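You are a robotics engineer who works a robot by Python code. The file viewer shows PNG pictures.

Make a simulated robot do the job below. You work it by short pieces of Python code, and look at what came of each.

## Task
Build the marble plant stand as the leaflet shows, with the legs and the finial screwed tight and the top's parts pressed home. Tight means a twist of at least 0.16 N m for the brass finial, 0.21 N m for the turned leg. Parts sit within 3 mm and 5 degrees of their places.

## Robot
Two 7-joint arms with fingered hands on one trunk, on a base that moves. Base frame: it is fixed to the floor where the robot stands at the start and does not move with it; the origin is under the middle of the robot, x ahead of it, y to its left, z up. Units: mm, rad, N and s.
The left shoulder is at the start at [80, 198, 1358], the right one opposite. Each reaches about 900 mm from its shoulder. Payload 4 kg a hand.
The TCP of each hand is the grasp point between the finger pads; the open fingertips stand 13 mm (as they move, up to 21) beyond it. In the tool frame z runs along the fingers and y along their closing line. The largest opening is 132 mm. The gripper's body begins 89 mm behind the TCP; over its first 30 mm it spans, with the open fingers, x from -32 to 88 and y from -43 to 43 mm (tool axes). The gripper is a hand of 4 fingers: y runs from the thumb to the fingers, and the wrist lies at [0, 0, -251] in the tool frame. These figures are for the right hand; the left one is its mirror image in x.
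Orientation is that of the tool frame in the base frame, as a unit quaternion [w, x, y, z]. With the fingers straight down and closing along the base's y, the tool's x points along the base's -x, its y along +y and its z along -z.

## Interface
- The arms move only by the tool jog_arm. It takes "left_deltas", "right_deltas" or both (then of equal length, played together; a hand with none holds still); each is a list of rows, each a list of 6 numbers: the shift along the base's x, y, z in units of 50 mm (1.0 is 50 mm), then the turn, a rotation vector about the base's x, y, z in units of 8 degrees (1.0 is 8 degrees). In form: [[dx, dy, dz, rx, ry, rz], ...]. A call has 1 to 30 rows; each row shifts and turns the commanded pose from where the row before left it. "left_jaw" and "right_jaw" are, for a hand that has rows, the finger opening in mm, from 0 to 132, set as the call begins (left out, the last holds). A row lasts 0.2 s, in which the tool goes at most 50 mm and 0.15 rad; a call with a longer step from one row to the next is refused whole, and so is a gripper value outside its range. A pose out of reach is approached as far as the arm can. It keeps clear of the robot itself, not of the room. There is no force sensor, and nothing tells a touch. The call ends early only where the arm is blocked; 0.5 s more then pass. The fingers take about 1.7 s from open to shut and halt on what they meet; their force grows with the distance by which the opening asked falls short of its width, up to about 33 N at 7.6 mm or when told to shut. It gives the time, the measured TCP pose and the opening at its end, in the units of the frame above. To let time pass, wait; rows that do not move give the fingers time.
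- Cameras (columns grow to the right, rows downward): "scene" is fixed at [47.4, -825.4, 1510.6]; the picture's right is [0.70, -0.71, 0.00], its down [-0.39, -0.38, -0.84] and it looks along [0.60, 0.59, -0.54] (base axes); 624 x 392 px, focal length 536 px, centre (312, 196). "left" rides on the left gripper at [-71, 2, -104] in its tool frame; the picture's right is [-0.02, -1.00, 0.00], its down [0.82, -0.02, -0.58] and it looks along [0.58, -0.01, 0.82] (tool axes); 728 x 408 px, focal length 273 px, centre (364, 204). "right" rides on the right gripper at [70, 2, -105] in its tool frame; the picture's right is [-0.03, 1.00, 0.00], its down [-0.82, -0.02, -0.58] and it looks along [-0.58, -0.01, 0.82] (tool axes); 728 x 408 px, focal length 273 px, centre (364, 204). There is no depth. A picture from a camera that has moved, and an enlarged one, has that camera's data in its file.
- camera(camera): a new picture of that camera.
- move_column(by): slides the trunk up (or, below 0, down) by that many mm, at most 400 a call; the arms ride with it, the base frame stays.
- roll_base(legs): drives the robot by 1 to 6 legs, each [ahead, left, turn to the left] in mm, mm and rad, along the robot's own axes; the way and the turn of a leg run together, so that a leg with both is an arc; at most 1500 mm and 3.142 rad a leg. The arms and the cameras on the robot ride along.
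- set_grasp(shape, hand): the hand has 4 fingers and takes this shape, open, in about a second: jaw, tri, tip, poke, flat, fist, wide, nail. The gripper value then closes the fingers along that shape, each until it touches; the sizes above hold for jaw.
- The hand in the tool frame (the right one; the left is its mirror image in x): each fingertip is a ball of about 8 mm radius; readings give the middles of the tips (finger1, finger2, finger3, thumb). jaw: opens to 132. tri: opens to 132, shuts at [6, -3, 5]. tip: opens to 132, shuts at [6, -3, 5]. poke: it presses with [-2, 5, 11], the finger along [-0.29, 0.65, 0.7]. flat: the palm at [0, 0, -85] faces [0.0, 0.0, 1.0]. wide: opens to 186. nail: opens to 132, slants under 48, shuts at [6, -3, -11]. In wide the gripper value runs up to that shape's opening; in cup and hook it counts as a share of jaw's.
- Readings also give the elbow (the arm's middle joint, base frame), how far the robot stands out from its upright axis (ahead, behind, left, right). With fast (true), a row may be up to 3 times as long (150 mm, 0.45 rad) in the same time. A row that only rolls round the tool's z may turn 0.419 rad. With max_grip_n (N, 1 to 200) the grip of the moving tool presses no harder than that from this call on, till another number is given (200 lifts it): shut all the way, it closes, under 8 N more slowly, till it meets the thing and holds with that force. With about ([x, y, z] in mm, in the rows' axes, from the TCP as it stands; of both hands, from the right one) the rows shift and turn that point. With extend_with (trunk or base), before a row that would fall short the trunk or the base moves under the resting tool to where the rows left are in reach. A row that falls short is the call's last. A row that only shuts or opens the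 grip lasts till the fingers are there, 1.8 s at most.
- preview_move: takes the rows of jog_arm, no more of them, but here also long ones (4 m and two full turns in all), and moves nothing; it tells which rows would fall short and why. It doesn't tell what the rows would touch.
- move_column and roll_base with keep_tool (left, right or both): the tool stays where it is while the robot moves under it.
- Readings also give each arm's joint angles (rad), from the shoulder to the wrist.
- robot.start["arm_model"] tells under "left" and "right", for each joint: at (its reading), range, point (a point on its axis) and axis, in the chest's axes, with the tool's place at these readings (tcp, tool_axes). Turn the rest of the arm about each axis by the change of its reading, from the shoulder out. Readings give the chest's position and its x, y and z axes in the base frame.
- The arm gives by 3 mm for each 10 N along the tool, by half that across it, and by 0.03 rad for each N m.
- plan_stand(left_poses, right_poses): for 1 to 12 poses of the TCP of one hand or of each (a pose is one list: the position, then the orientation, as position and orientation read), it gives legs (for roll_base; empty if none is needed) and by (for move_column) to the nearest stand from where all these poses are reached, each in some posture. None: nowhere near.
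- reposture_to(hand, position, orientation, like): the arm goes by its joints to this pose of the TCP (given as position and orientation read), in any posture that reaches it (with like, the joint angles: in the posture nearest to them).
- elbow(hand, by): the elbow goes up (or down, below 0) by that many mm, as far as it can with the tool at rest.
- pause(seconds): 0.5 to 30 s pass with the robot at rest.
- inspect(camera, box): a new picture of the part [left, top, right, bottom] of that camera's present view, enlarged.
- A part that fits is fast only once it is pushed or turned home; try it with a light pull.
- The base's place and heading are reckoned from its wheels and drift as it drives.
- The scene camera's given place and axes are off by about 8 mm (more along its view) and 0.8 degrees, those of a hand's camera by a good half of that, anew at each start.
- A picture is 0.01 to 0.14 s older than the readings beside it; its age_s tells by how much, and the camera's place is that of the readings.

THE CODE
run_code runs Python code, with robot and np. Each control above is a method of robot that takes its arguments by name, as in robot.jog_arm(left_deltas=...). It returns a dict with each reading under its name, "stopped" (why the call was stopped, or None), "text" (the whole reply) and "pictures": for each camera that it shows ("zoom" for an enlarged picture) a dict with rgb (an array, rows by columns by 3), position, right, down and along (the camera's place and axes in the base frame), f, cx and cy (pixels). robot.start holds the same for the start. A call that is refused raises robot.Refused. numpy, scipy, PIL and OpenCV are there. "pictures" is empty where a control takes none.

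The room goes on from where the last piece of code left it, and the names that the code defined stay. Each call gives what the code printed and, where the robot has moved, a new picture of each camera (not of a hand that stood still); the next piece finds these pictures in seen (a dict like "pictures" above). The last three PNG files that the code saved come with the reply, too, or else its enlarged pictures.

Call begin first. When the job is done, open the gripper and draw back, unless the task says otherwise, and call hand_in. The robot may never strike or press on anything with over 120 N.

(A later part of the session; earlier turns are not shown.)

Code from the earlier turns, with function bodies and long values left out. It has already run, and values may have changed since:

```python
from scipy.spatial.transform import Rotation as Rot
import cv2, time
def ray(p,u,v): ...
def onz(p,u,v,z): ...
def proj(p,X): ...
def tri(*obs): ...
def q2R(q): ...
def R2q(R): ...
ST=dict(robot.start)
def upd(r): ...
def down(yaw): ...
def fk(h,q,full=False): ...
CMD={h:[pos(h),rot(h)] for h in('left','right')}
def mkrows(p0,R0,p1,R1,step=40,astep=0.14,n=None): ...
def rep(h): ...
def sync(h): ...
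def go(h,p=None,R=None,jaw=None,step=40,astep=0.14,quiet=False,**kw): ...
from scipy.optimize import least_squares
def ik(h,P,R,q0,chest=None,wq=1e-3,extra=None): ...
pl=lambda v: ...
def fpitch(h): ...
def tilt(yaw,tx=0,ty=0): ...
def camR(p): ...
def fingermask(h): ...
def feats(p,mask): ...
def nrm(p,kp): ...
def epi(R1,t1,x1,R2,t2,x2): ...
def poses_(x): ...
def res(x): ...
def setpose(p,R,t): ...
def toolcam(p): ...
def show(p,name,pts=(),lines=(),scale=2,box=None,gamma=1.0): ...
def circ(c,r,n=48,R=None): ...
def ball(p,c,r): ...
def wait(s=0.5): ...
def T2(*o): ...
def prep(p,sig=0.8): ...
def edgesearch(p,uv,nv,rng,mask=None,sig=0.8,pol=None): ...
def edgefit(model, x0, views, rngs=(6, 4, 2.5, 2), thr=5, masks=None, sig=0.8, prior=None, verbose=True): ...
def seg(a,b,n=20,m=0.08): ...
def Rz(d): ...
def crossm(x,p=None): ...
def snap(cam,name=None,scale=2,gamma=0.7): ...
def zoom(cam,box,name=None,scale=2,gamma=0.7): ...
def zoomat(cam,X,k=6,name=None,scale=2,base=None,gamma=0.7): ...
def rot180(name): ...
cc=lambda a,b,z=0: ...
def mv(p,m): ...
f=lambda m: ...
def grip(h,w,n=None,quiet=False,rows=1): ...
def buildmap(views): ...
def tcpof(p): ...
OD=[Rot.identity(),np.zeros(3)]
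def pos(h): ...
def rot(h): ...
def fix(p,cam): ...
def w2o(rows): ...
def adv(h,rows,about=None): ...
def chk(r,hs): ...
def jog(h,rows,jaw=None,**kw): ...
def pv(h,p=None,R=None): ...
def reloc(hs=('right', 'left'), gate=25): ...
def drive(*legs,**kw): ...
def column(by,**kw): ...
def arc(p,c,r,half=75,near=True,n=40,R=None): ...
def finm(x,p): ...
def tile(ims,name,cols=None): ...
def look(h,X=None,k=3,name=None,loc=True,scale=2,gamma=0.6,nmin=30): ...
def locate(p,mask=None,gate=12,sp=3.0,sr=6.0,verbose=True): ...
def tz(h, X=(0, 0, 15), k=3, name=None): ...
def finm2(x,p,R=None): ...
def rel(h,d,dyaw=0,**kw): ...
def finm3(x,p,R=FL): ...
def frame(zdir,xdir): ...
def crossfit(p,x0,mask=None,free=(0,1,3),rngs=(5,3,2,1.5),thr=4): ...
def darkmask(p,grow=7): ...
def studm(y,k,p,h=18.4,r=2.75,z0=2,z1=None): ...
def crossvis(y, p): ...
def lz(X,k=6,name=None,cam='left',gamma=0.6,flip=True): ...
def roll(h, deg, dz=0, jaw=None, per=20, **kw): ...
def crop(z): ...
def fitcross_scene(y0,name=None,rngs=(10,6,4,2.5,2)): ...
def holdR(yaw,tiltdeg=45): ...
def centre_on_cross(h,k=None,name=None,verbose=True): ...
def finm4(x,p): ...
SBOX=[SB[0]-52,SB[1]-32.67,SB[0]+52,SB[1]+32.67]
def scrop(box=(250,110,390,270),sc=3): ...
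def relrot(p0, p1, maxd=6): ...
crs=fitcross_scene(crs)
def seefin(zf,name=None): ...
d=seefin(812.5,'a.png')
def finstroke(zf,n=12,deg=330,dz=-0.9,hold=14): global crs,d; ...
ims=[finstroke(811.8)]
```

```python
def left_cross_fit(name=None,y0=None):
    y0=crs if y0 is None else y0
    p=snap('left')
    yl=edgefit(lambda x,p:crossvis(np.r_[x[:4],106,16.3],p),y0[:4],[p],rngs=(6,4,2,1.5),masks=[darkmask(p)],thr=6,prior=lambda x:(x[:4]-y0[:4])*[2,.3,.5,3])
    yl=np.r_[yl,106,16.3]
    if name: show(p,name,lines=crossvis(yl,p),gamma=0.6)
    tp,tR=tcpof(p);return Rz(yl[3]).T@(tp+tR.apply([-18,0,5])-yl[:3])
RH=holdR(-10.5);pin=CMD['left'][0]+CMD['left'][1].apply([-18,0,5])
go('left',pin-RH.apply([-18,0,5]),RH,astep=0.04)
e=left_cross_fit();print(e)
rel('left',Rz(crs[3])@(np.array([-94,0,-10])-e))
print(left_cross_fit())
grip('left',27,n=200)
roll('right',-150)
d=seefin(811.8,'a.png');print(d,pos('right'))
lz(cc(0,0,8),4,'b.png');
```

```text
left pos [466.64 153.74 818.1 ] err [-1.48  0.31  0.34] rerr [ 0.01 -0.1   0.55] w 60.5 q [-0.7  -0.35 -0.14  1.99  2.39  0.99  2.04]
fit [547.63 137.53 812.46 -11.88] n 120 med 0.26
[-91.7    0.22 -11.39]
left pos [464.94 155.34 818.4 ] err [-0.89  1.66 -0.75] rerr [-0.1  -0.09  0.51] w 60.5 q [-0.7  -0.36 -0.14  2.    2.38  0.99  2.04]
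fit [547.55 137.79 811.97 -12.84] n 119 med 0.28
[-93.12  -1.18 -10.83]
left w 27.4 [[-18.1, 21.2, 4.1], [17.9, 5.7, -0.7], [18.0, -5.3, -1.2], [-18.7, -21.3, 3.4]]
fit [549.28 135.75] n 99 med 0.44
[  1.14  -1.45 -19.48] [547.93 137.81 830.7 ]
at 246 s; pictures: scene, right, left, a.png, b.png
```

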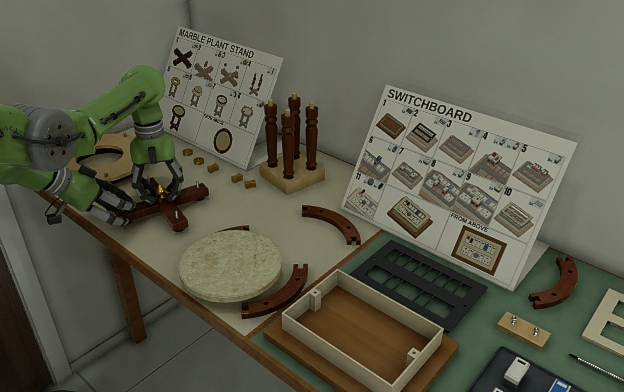

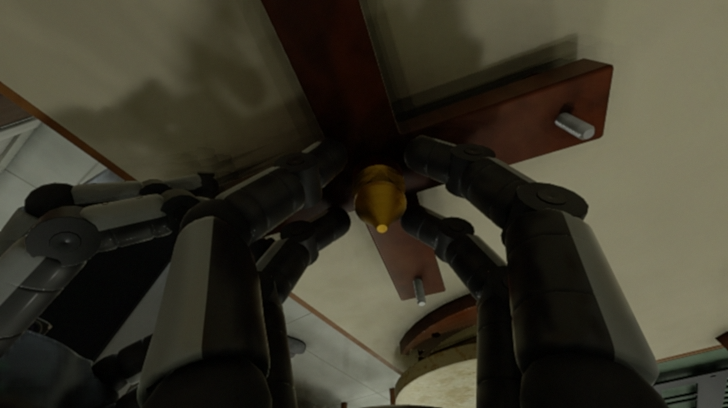

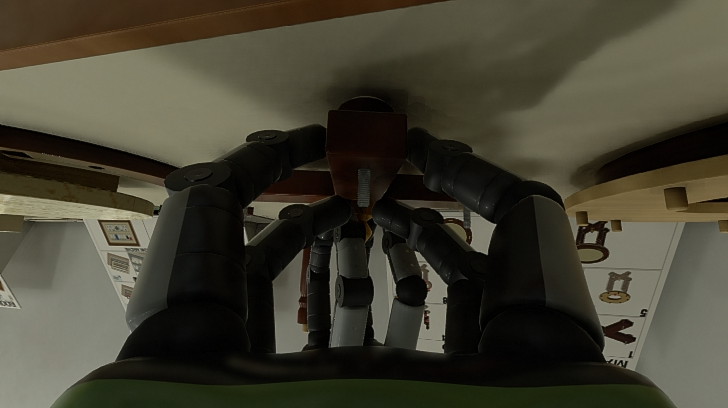

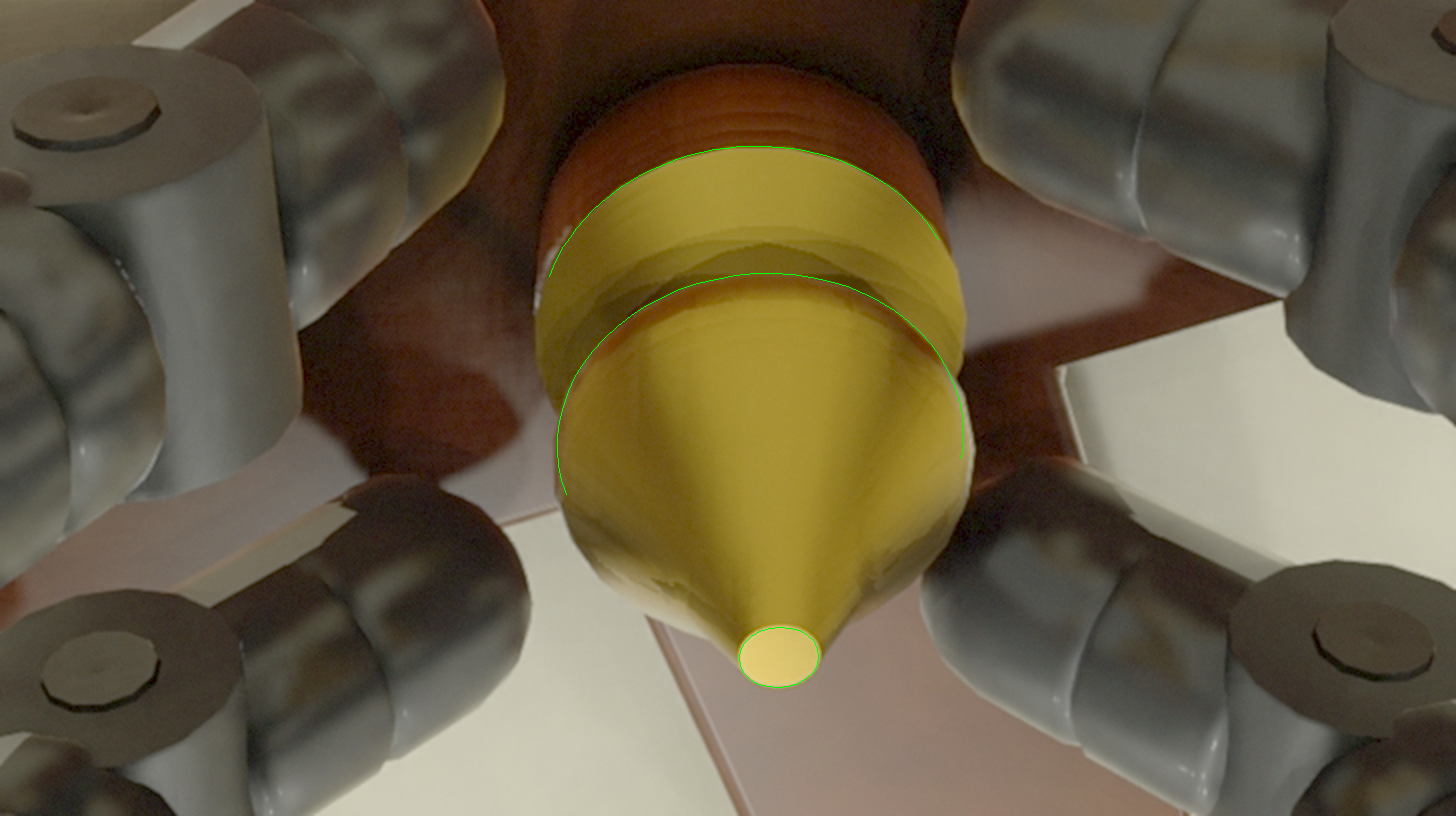

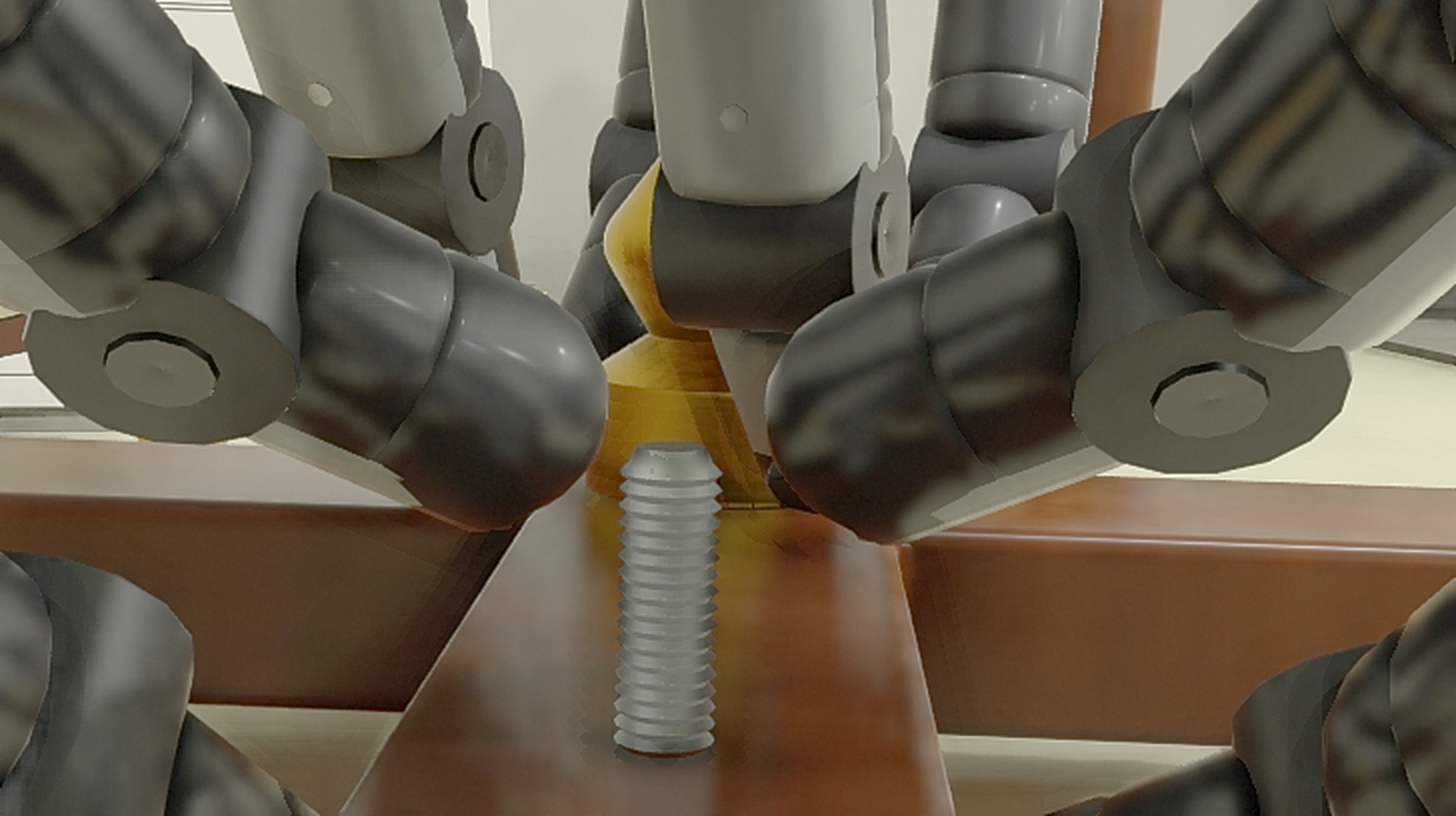

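```python
def tmatch(ref,cur,box,rng=25):
    x0,y0,x1,y1=box;f=lambda p:cv2.GaussianBlur(cv2.cvtColor(p['rgb'],cv2.COLOR_RGB2GRAY).astype(np.float32),(0,0),0.8)
    T=f(ref)[y0:y1,x0:x1];X0,Y0=max(0,x0-rng),max(0,y0-rng);I=f(cur)[Y0:y1+rng,X0:x1+rng]
    M=cv2.matchTemplate(I,T,cv2.TM_CCOEFF_NORMED);j,i=np.unravel_index(M.argmax(),M.shape)
    sub=lambda a,b,c:0.5*(a-c)/(a-2*b+c)
    dx=sub(*M[j,i-1:i+2]) if 0<i<M.shape[1]-1 else 0;dy=sub(*M[j-1:j+2,i]) if 0<j<M.shape[0]-1 else 0
    return np.array([X0+i+dx-x0,Y0+j+dy-y0]),M.max()
def studtrack(ref,cur,ks,y):
    out=[]
    for k in ks:
        P=np.array(y[:3])+Rz(y[3]+90*k)@[87.7,0,6];u,v=proj(ref,P).astype(int)
        s,c=tmatch(ref,cur,(u-22,v-22,u+22,v+22))
        out.append(onz(ref,u+s[0],v+s[1],P[2])-onz(ref,u,v,P[2]))
    return out
def crossmove(ref,cur,y):
    a,b=studtrack(ref,cur,(0,3),y);pa=Rz(y[3])@[87.7,0,0];pb=Rz(y[3]+270)@[87.7,0,0]
    v0=pa-pb;v1=v0+a-b;ang=np.degrees(np.arctan2(v1[1],v1[0])-np.arctan2(v0[1],v0[0]))
    c=(a+b)/2-(Rz(ang)-np.eye(3))@(pa+pb)/2
    return np.r_[c[:2],ang]
crs=fitcross_scene(crs)
rel('right',[d[0],d[1],-5.5],step=3)
grip('right',0,n=200)
ref=zoom('scene',SBOX)
for i in range(8):
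    roll('right',20,per=7)
    cur=zoom('scene',SBOX);ft=np.array(ST['right_fingertips'])
    print(i,'cross move',crossmove(ref,cur,crs),'pairs y',(ft[0,1]+ft[3,1])/2,(ft[1,1]+ft[2,1])/2,'gap',ft[0,1]-ft[3,1],ft[1,1]-ft[2,1],'yaw err',np.degrees((rot('right')*CMD['right'][1].inv()).as_rotvec())[2].round(2))
show(cur,'a.png',gamma=0.6);tz('right',name='b.png');
```

```text
fit [547.43 137.88 -11.42] n 110 med 0.25
right pos [549.33 137.21 826.3 ] err [0.06 1.45 4.14] rerr [-0.31  0.08 -0.02] w 24.4 q [-0.5   0.08  0.74  0.74  2.53  1.89 -2.72]
right w 10.3 [[18.0, 14.5, 5.1], [-18.3, 12.8, 5.2], [-17.6, -14.3, 4.9], [18.6, -13.5, 4.8]]
0 cross move [ 0.  0. -0.] pairs y 0.5 -0.20000000000000018 gap 9.2 5.0 yaw err -0.14
1 cross move [ 0.11  0.02 -0.02] pairs y 0.5 -0.20000000000000018 gap 9.2 5.0 yaw err 0.15
2 cross move [ 0.13  0.03 -0.01] pairs y 0.5 -0.20000000000000018 gap 9.2 5.0 yaw err -0.02
3 cross move [ 0.19  0.01 -0.03] pairs y 0.5 -0.20000000000000018 gap 9.2 5.0 yaw err 0.17
4 cross move [ 0.98  0.21 -0.19] pairs y 0.8999999999999999 0.7000000000000001 gap 5.0 4.8 yaw err -0.26
5 cross move [ 1.16 -0.12 -0.19] pairs y 0.75 0.7000000000000001 gap 5.3 4.8 yaw err 0.14
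6 cross move [ 1.81 -0.48 -0.43] pairs y 0.050000000000000044 0.7000000000000001 gap 6.699999999999999 4.8 yaw err -0.2
7 cross move [ 1.8  -1.63 -0.7 ] pairs y 0.050000000000000044 0.7000000000000001 gap 6.699999999999999 4.8 yaw err -0.16
at 257 s; pictures: scene, right, a.png, b.png
```

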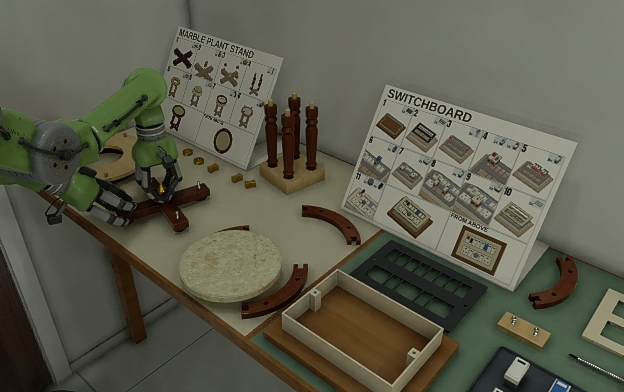

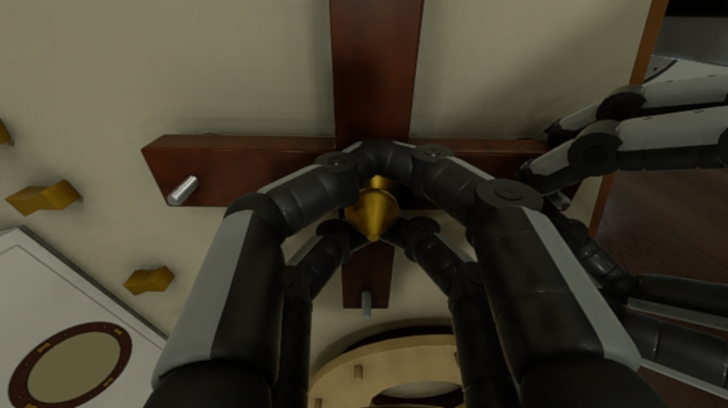

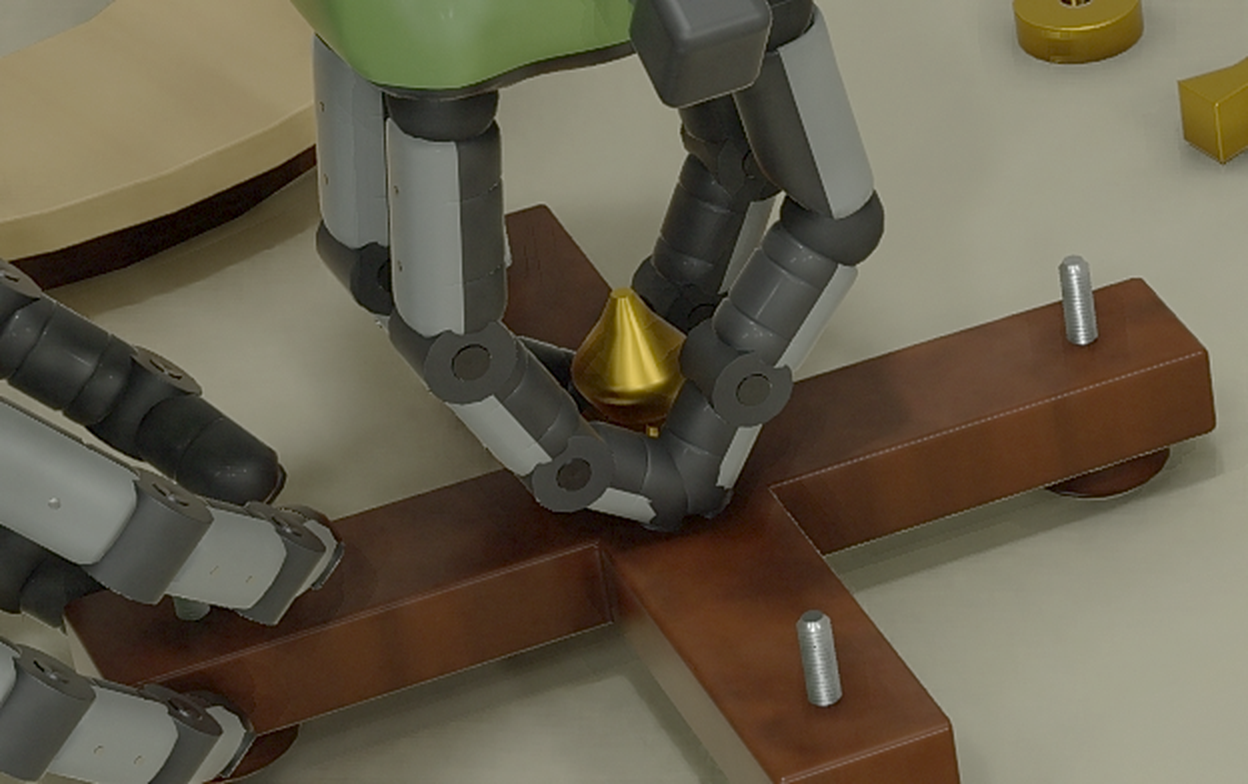

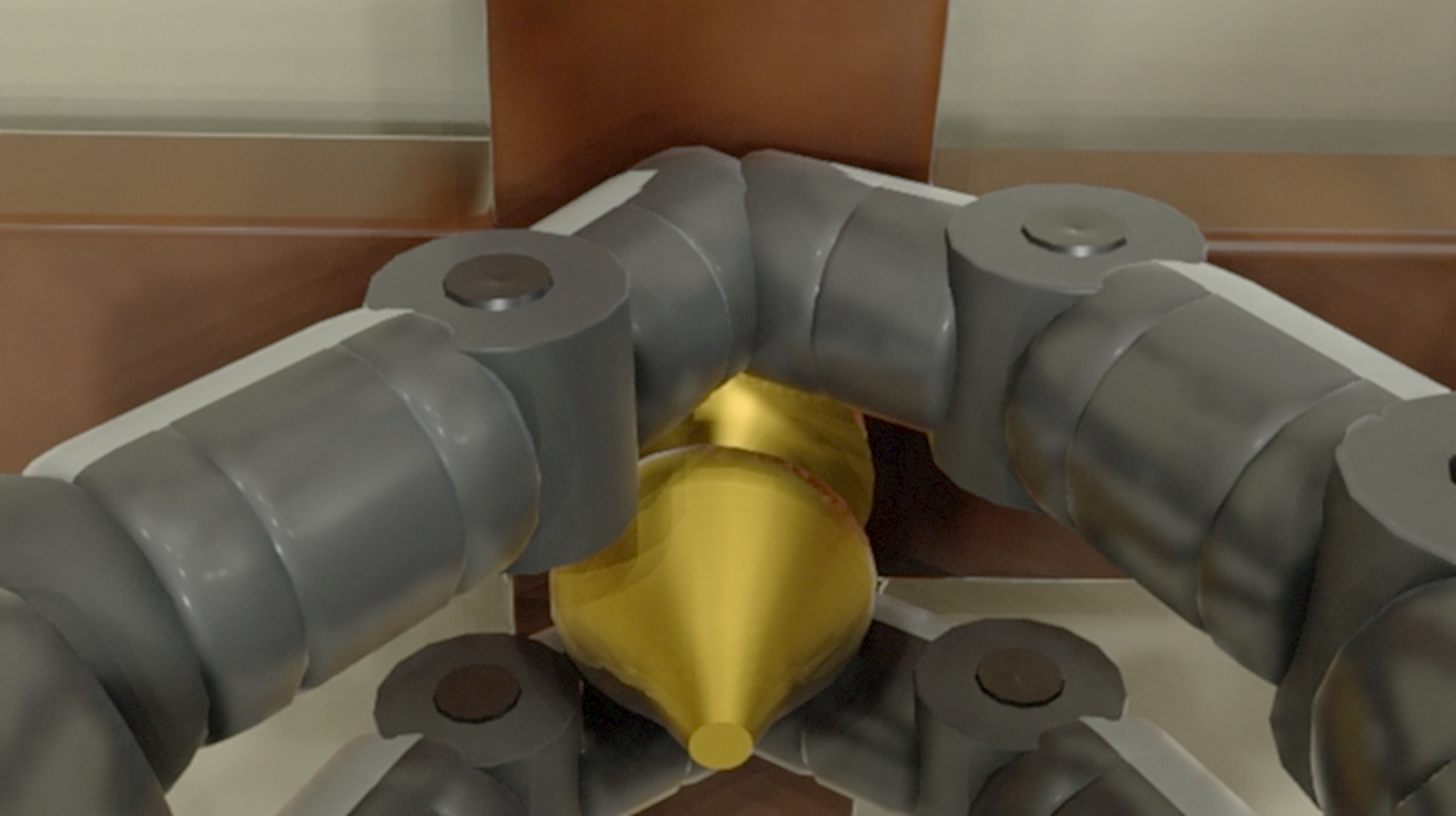

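```python
def multi(h,boxes): return [zoom(h,b) for b in boxes]
def relrot2(A,B,zplane=795,maxd=25,masks=None):
    X=[];obs=[]
    for i,(p0,p1) in enumerate(zip(A,B)):
        g0=cv2.cvtColor(p0['rgb'],cv2.COLOR_RGB2GRAY);g1=cv2.cvtColor(p1['rgb'],cv2.COLOR_RGB2GRAY)
        g1=np.clip(g1*(np.median(g0)/np.median(g1)),0,255).astype(np.uint8)
        m=None if masks is None else masks[i]
        pts=cv2.goodFeaturesToTrack(cv2.GaussianBlur(g0,(0,0),1.5),40,0.1,12,mask=m,blockSize=9)
        if pts is None: continue
        q,st,err=cv2.calcOpticalFlowPyrLK(g0,g1,pts,None,winSize=(25,25),maxLevel=2)
        for a,b,s in zip(pts[:,0],q[:,0],st[:,0]):
            if s and np.linalg.norm(a-b)<maxd:
                o,dd=ray(p0,a[0]+.5,a[1]+.5);t=(zplane-o[2])/dd[2] if dd[2]<-0.15 else 700
                obs.append((i,o+dd*min(t,700),b+.5))
    c=tcpof(A[0])[0];R=camR(A[0]);P0=A[0]['position']
    def f(v):
        dR=Rot.from_rotvec(v[3:]*1e-3);W=[]
        for p in A:
            w=dict(p);setpose(w,dR.as_matrix()@R,c+v[:3]+dR.apply(P0-c));W.append(w)
        return np.r_[np.concatenate([proj(W[i],X)-b for i,X,b in obs])/0.25,v[:3]/1.0,v[3:]/[5,5,30]]
    s=least_squares(f,np.zeros(6),loss='soft_l1');s=least_squares(f,s.x,loss='cauchy')
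    try: sd=np.sqrt(np.diag(np.linalg.inv(s.jac.T@s.jac)))
    except: sd=None
    return s.x,sd,len(obs),np.median(np.abs(s.fun))*.25
BX=[[0,160,150,244],[0,300,160,390],[300,345,412,408],[590,0,728,78]]
A=multi('right',BX);zl0=zoom('left',[300,130,421,198]);rep('right')
grip('right',24)
B=multi('right',BX);zl1=zoom('left',[300,130,421,198]);rep('right')
print(relrot2(A[:3],B[:3]))
print('cross',crossmove(ref,zoom('scene',SBOX),crs))
tile([show(p,None,scale=1,gamma=.6) for p in A],'a.png',2)
```

```text
right pos [548.93 136.91 824.9 ] err [-0.34  1.15  2.74] rerr [-0.05  0.41 -0.16] w 0.1 q [-0.5   0.17  0.48  0.98  2.49  1.99  0.02]
right w 26.1 [[17.8, 20.5, 5.0], [-18.0, 19.7, 4.9], [-17.9, -20.0, 4.8], [18.4, -22.7, 4.8]]
right pos [549.03 135.91 826.1 ] err [-0.24  0.15  3.94] rerr [-0.15  0.18 -0.32] w 26.1 q [-0.5   0.17  0.48  0.98  2.48  1.99  0.02]
(array([-0.03, -0.3 ,  1.14,  0.66, -2.94, -6.13]), array([0.07, 0.04, 0.07, 0.21, 0.16, 0.22]), 39, np.float64(0.2716829843127755))
cross [ 2.05 -1.81 -0.82]
at 258 s; pictures: scene, right, a.png
```

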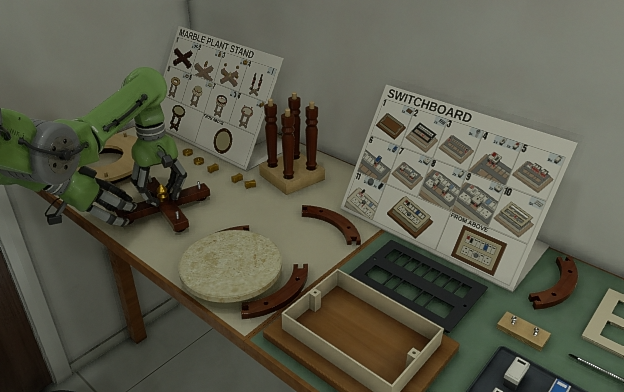

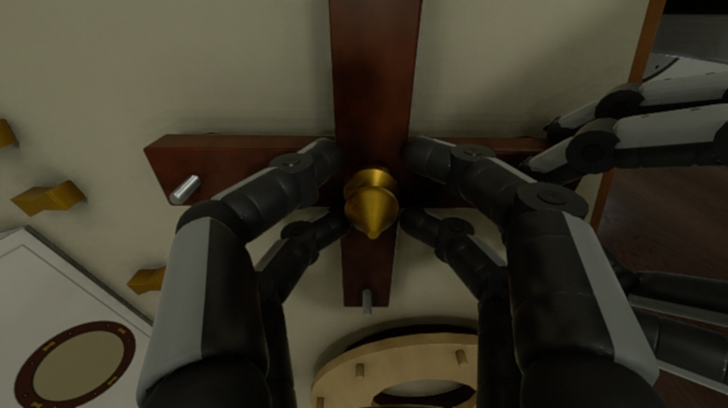

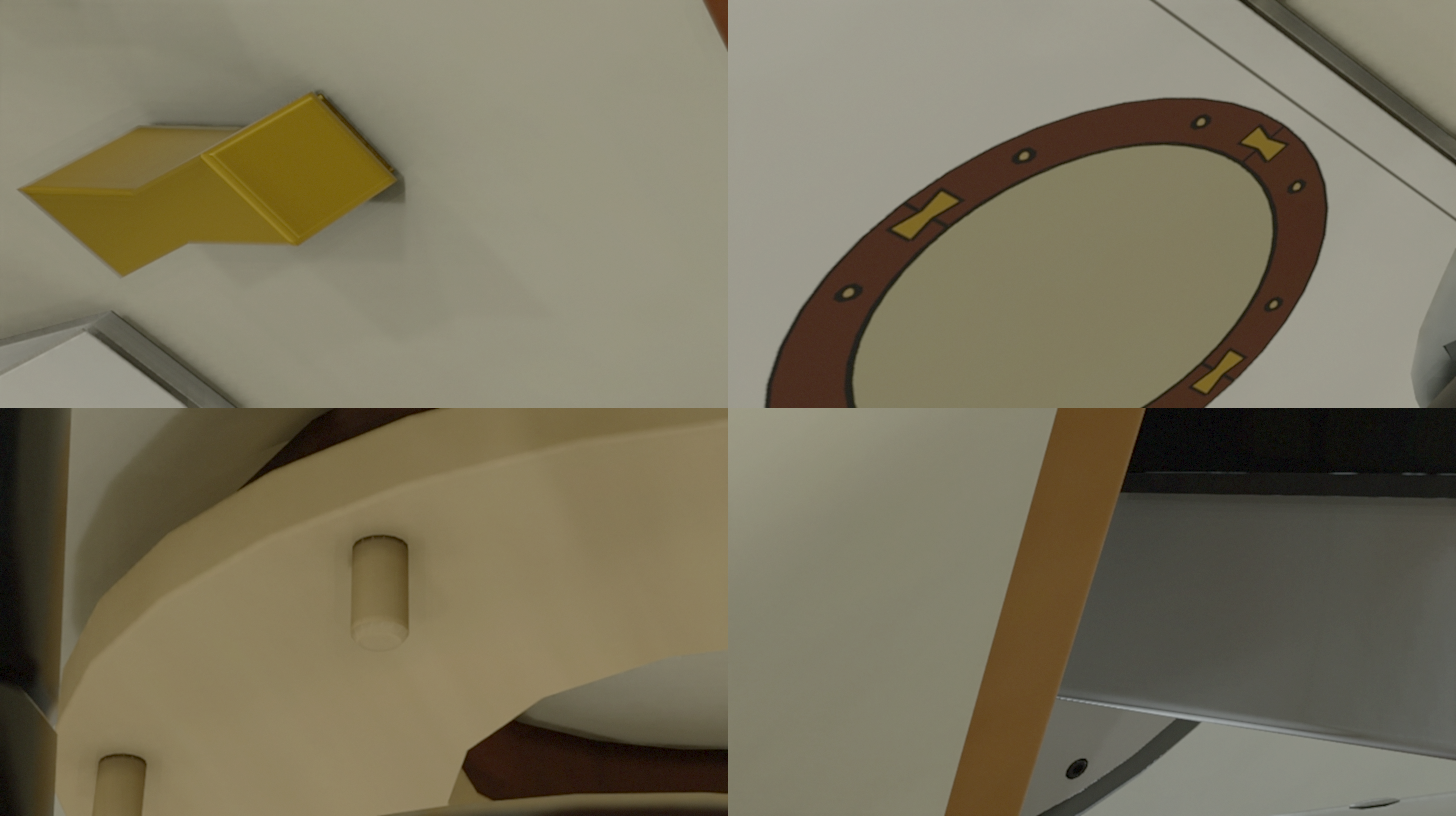

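```python
rel('right',[0,0,5.5],step=3);roll('right',-40);rep('right')
d=seefin(811.7,'a.png');print(d)
rel('right',[d[0],d[1],d[2]+14.8],step=3)
grip('right',0,n=200);wait();rep('right');print(ST['right_fingertips'])
ref=zoom('scene',SBOX)
roll('right',40,per=5)
A=multi('right',BX[:3]);rep('right');cur=zoom('scene',SBOX);print('cross',crossmove(ref,cur,crs));show(cur,'b.png',gamma=0.6)
grip('right',16)
B=multi('right',BX[:3]);rep('right')
print(relrot2(A,B))
print('cross',crossmove(ref,zoom('scene',SBOX),crs))
```

```text
right pos [548.83 135.31 830.7 ] err [-0.44 -0.45  3.04] rerr [-0.15  0.18 -0.32] w 23.7 q [-0.5   0.16  0.49  0.99  2.48  2.01  0.01]
right pos [549.23 135.21 830.9 ] err [-0.04 -0.55  3.24] rerr [-0.03  0.41 -0.02] w 23.6 q [-0.49  0.14  0.55  0.94  2.49  1.99 -0.69]
fit [550.01 136.06] n 88 med 0.43
[  1.91  -0.02 -18.96]
right pos [552.33 135.81 828.2 ] err [1.15 0.07 4.7 ] rerr [ 0.02  0.26 -0.02] w 23.6 q [-0.49  0.15  0.53  0.92  2.5   1.97 -0.68]
right w 0.1 [[17.7, 6.5, 6.1], [-17.6, 5.4, 6.3], [-17.9, -7.0, 4.7], [18.0, -6.0, 5.9]]
right pos [551.83 135.81 827.7 ] err [0.65 0.07 4.2 ] rerr [-0.03  0.41 -0.02] w 0.1 q [-0.49  0.15  0.53  0.92  2.5   1.97 -0.68]
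[[17.6, 5.7, 4.9], [-18.5, 4.3, 4.9], [-18.8, -5.5, 3.5], [18.5, -3.5, 5.1]]
right pos [550.63 136.21 826.2 ] err [-0.55  0.47  2.7 ] rerr [ 0.19  0.31 -0.09] w 0.1 q [-0.49  0.18  0.47  0.98  2.49  1.99  0.01]
cross [-0.22 -0.48 -0.39]
right w 15.9 [[18.1, 16.6, 3.9], [-17.0, 16.1, 4.7], [-18.2, -15.9, 5.4], [18.3, -15.3, 5.1]]
right pos [552.63 136.81 826.3 ] err [1.45 1.07 2.8 ] rerr [ 0.18  0.15 -0.16] w 15.9 q [-0.49  0.18  0.47  0.98  2.49  1.99  0.01]
(array([ 1.43,  0.55,  0.35,  2.23, -2.45, -0.63]), array([0.06, 0.04, 0.06, 0.2 , 0.15, 0.21]), 43, np.float64(0.354781119088108))
cross [ 0.5  -0.12 -0.28]
at 266 s; pictures: scene, right, a.png, b.png
```

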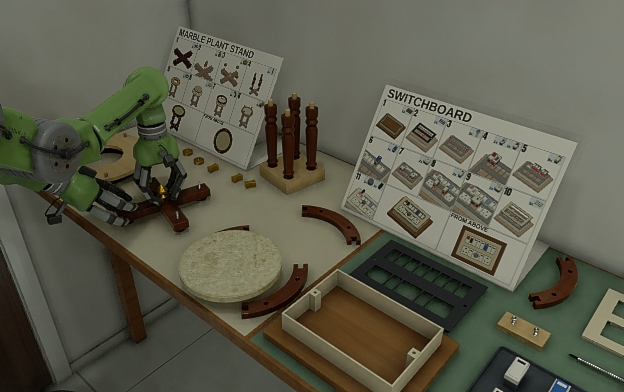

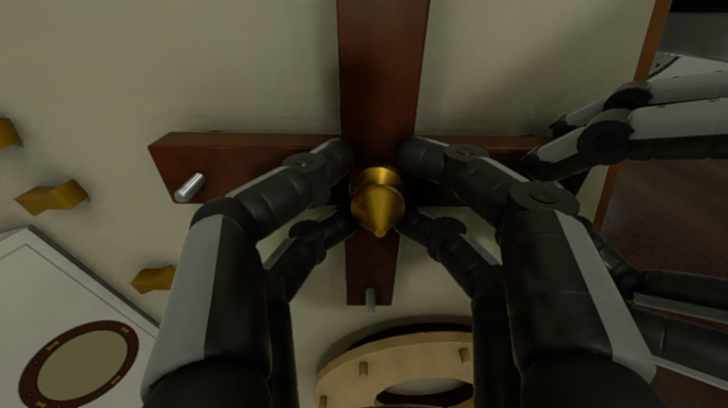

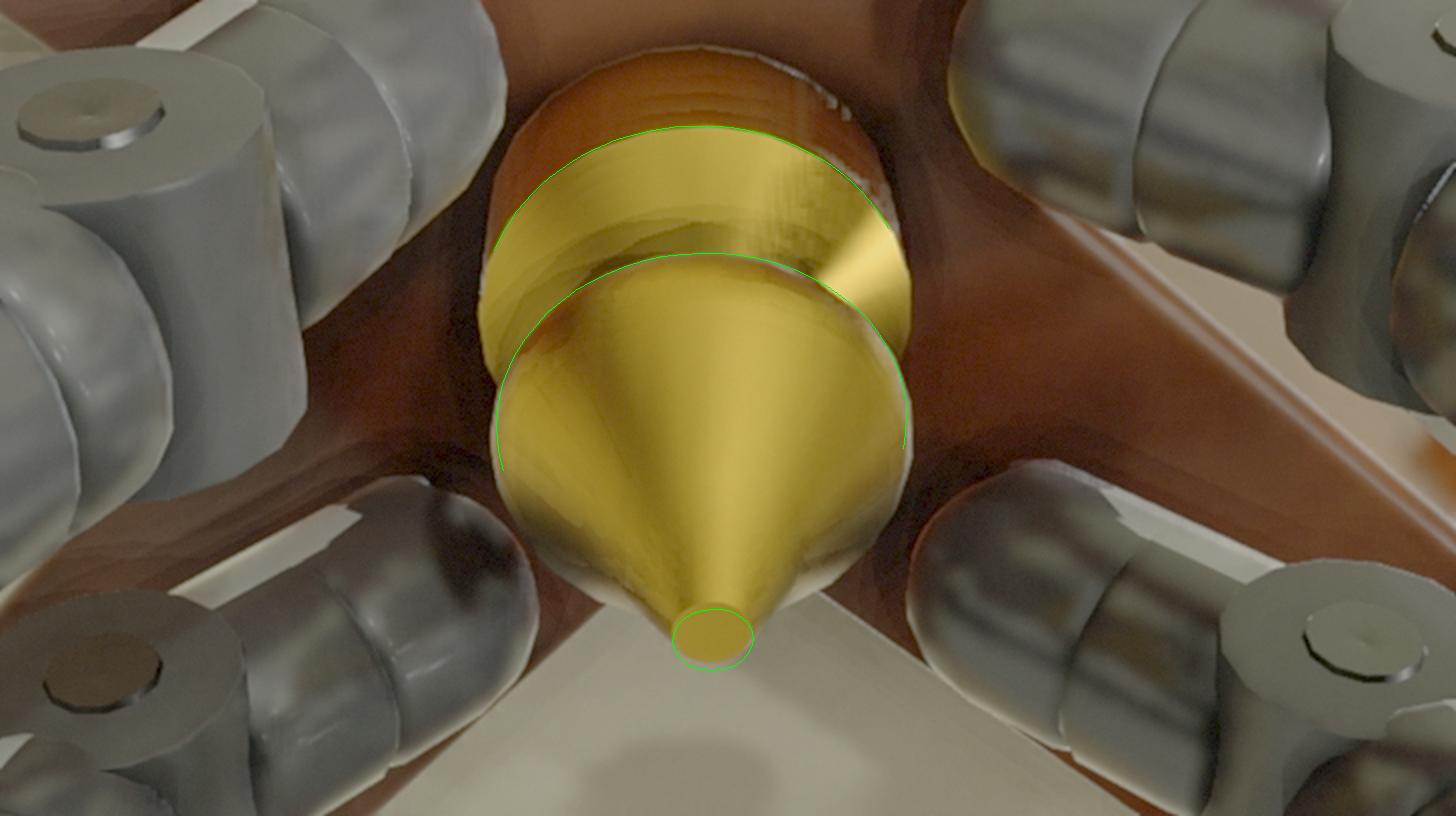

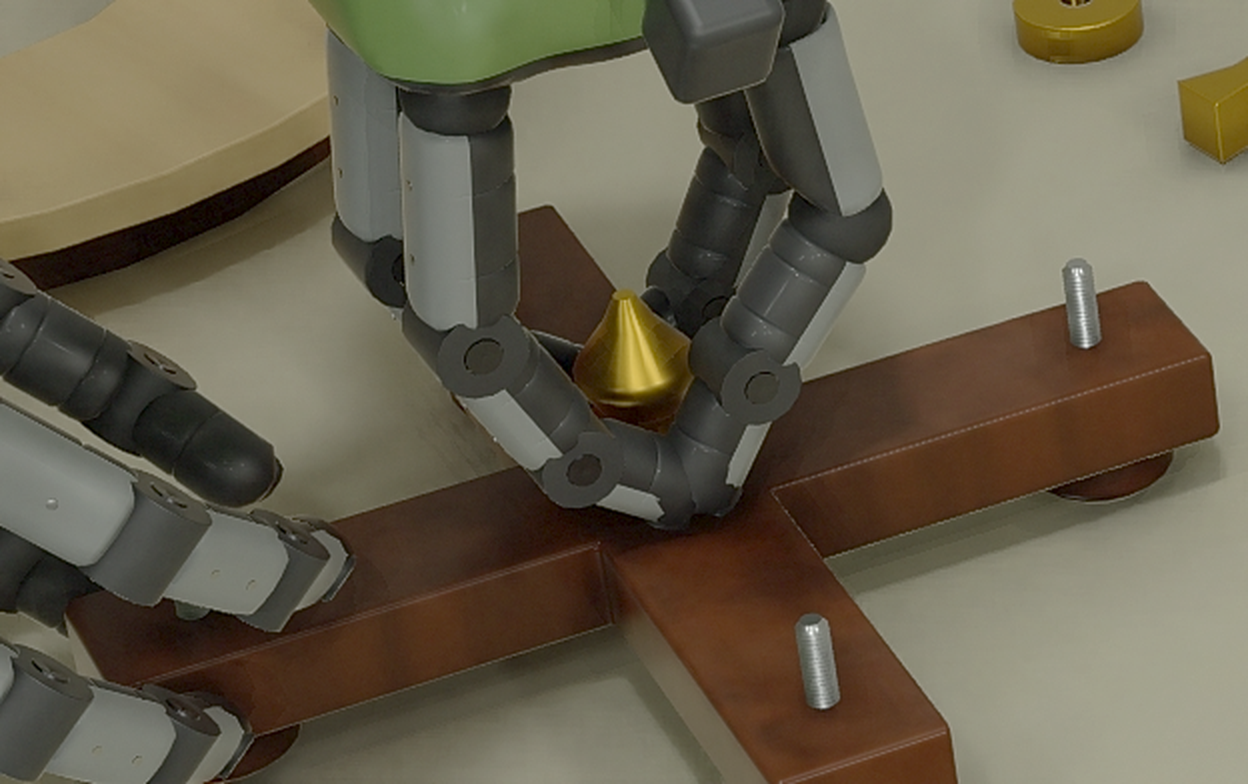

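```python
sync('right')
go('right',pos('right')+[0,0,8],down(80),jaw=40,step=4)
roll('right',-70);rep('right')
d=seefin(811.7,'a.png');print(d)
FIN=CMD['right'][0]+d   # in command bookkeeping
xo=CMD['right'][1].apply([18,0,0])
go('right',FIN-xo+[0,0,20.5],None,step=5)
grip('right',0,n=200);wait();print(ST['right_fingertips'],ST['right_width'])
def rolla(h,deg,about_tool,dz=0,per=8,jaw=None,**kw):
    n=max(1,int(np.ceil(abs(deg)/per)));ax=CMD[h][1].apply([0,0,1]);r=None
    rows=[list(np.r_[0,0,dz/n/50,ax*deg/n/8]) for _ in range(n)]
    for i in range(0,n,30):
        ab=CMD[h][1].apply(about_tool);a={h+'_deltas':w2o(rows[i:i+30])}
        if jaw is not None:a[h+'_jaw']=float(jaw)
        r=upd(robot.jog_arm(**a,about=[float(v) for v in OD[0].inv().apply(ab)],**kw));adv(h,rows[i:i+30],ab)
        if chk(r,[h])['bad']:break
    return r
tz('right',name='b.png');zoom('scene',SBOX,'c.png',gamma=0.6);show(snap('left'),'a.png',gamma=0.6);
```

```text
right pos [552.33 136.61 833.7 ] err [-0.3 -0.2 -0.6] rerr [-0.15  0.18  0.08] w 40.4 q [-0.49  0.17  0.49  0.99  2.47  2.02 -0.01]
right pos [551.53 135.51 834.7 ] err [-1.1 -1.3  0.4] rerr [-0.08  0.14  0.07] w 40.4 q [-0.49  0.13  0.6   0.9   2.48  1.99 -1.21]
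fit [551.01 135.53] n 93 med 0.43
[ -0.36  -0.11 -23.24]
right pos [535.23 143.92 831.5 ] err [-1.44 -1.79 -0.06] rerr [-0.19  0.17 -0.15] w 40.4 q [-0.53  0.08  0.61  0.93  2.48  2.   -1.18]
right w 15.4 [[18.3, 18.6, 5.4], [-18.0, 10.5, 5.5], [-17.8, -10.1, 5.6], [18.0, -19.3, 5.7]]
[[17.4, 13.7, 3.0], [-18.1, 5.1, 3.7], [-18.8, -4.7, 4.2], [18.2, -13.7, 4.3]] 11.8
at 272 s; pictures: scene, right, b.png, c.png, a.png
```

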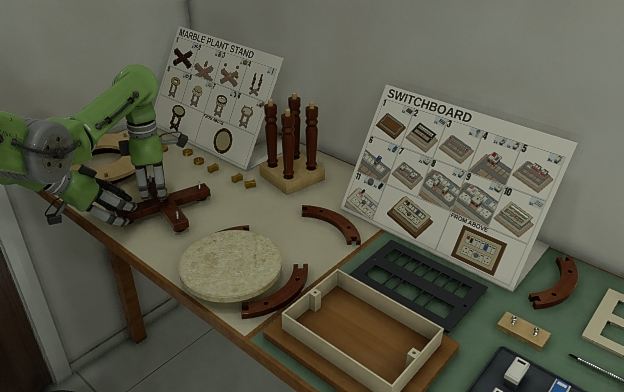

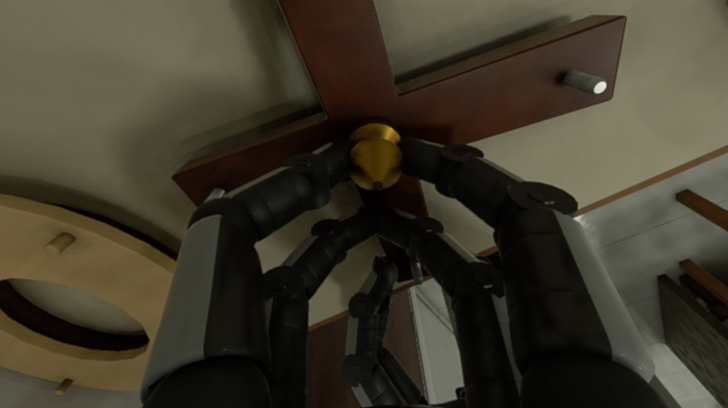

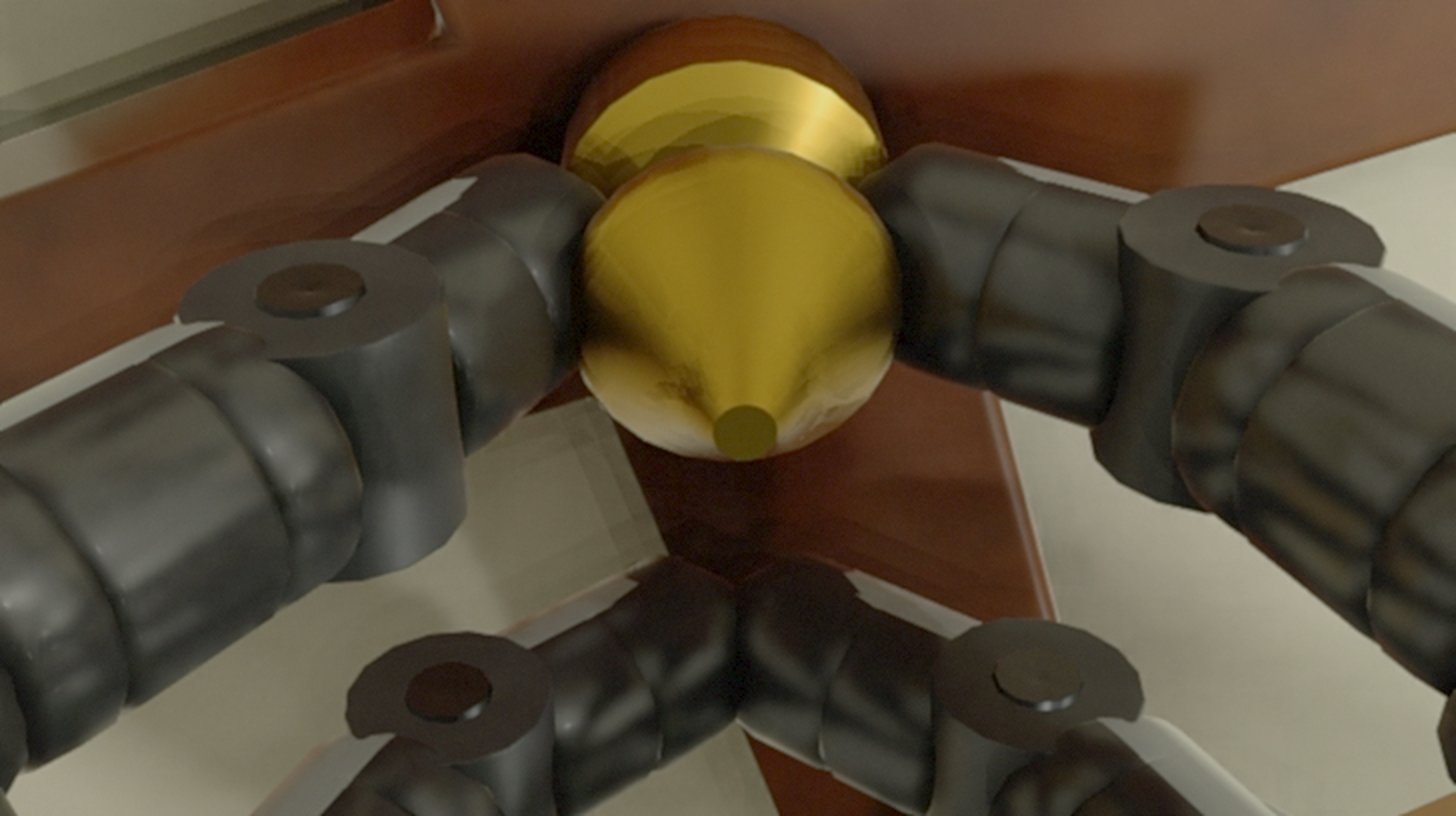

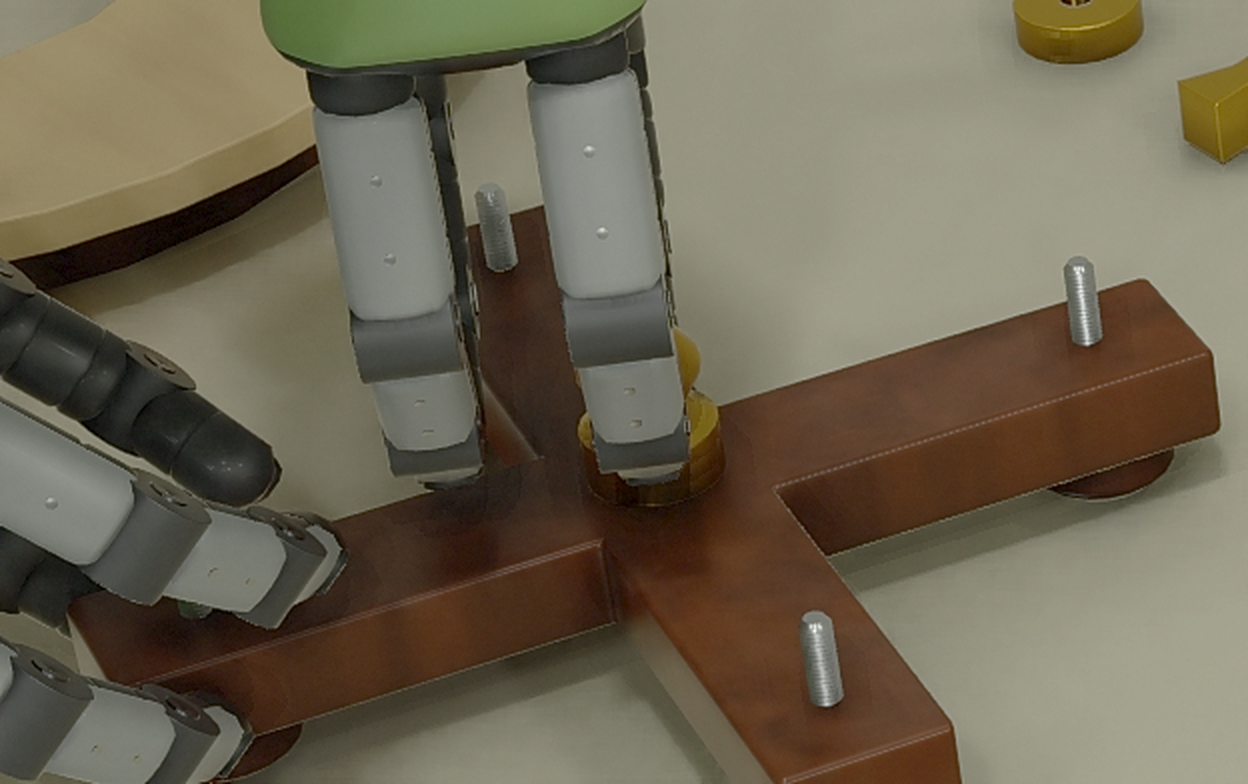

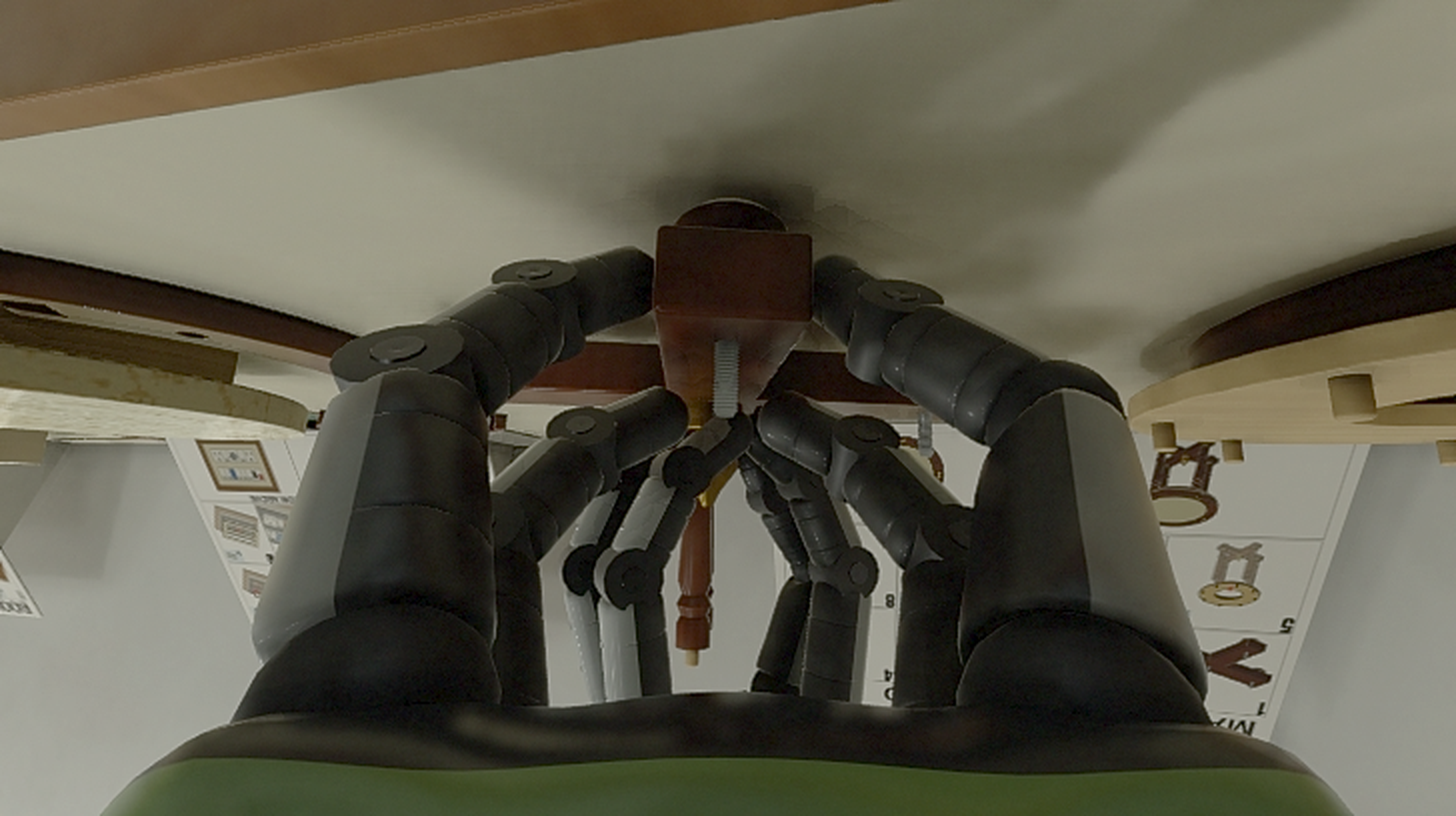

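```python
LBX=[[0,140,150,224],[590,170,728,248],[560,225,690,298],[60,205,160,261]]
def lstate(): return multi('left',LBX),zoom('left',[303,100,424,168])
def lgauge(s0,s1):
    v,sd,n,e=relrot2(s0[0],s1[0],zplane=815)
    sh,c=tmatch(s0[1],s1[1],(120,30,600,390),rng=28)
    lat=Rz(crs[3])@[0,1,0]
    return 'arm lat %.2f mm rot %s finger %.2f mm'%(v[:3]@lat,v[3:].round(1),sh[0]/(272.8*6/112))
s0=lstate();ref=zoom('scene',SBOX)
for i in range(6):
    rolla('right',20,[18,0,0],per=5)
    cur=zoom('scene',SBOX);ft=np.array(ST['right_fingertips'])
    print(i,'cross',crossmove(ref,cur,crs),lgauge(s0,lstate()),ft[[0,3]].tolist(),'yaw err',np.degrees((rot('right')*CMD['right'][1].inv()).as_rotvec())[2].round(2))
tz('right',name='b.png');
```

```text
0 cross [-0.02 -0.01 -0.  ] arm lat -0.28 mm rot [ 0.3 -0.4 -0.3] finger 0.28 mm [[17.9, 14.6, 4.1], [18.3, -13.2, 3.9]] yaw err 0.44
1 cross [-0.04 -0.03 -0.01] arm lat -0.35 mm rot [ 0.3 -0.2 -0.5] finger 0.40 mm [[17.9, 14.6, 4.1], [16.4, -12.9, 3.9]] yaw err 0.76
2 cross [ 0.19 -1.26 -1.16] arm lat 0.20 mm rot [-0.7 -0.5  0. ] finger 0.60 mm [[18.6, 13.2, 2.5], [16.8, -13.1, 2.1]] yaw err 0.71
3 cross [-1.34 -5.79 -4.72] arm lat 0.24 mm rot [ 2.6  0.  -3.9] finger 1.85 mm [[18.6, 13.2, 2.5], [16.8, -13.1, 2.1]] yaw err 0.6
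4 cross [ -7.74 -17.6    1.21] arm lat -0.39 mm rot [ 0.5 -0.3 -4.7] finger 0.60 mm [[18.3, 6.8, 4.7], [17.9, -8.0, 5.1]] yaw err -0.12
5 cross [  9.15   5.8  -11.42] arm lat -0.13 mm rot [ 0.1  0.9 -3.8] finger 0.38 mm [[17.7, 3.6, 4.4], [18.5, -4.7, 3.8]] yaw err 0.11
at 280 s; pictures: scene, right, b.png
```

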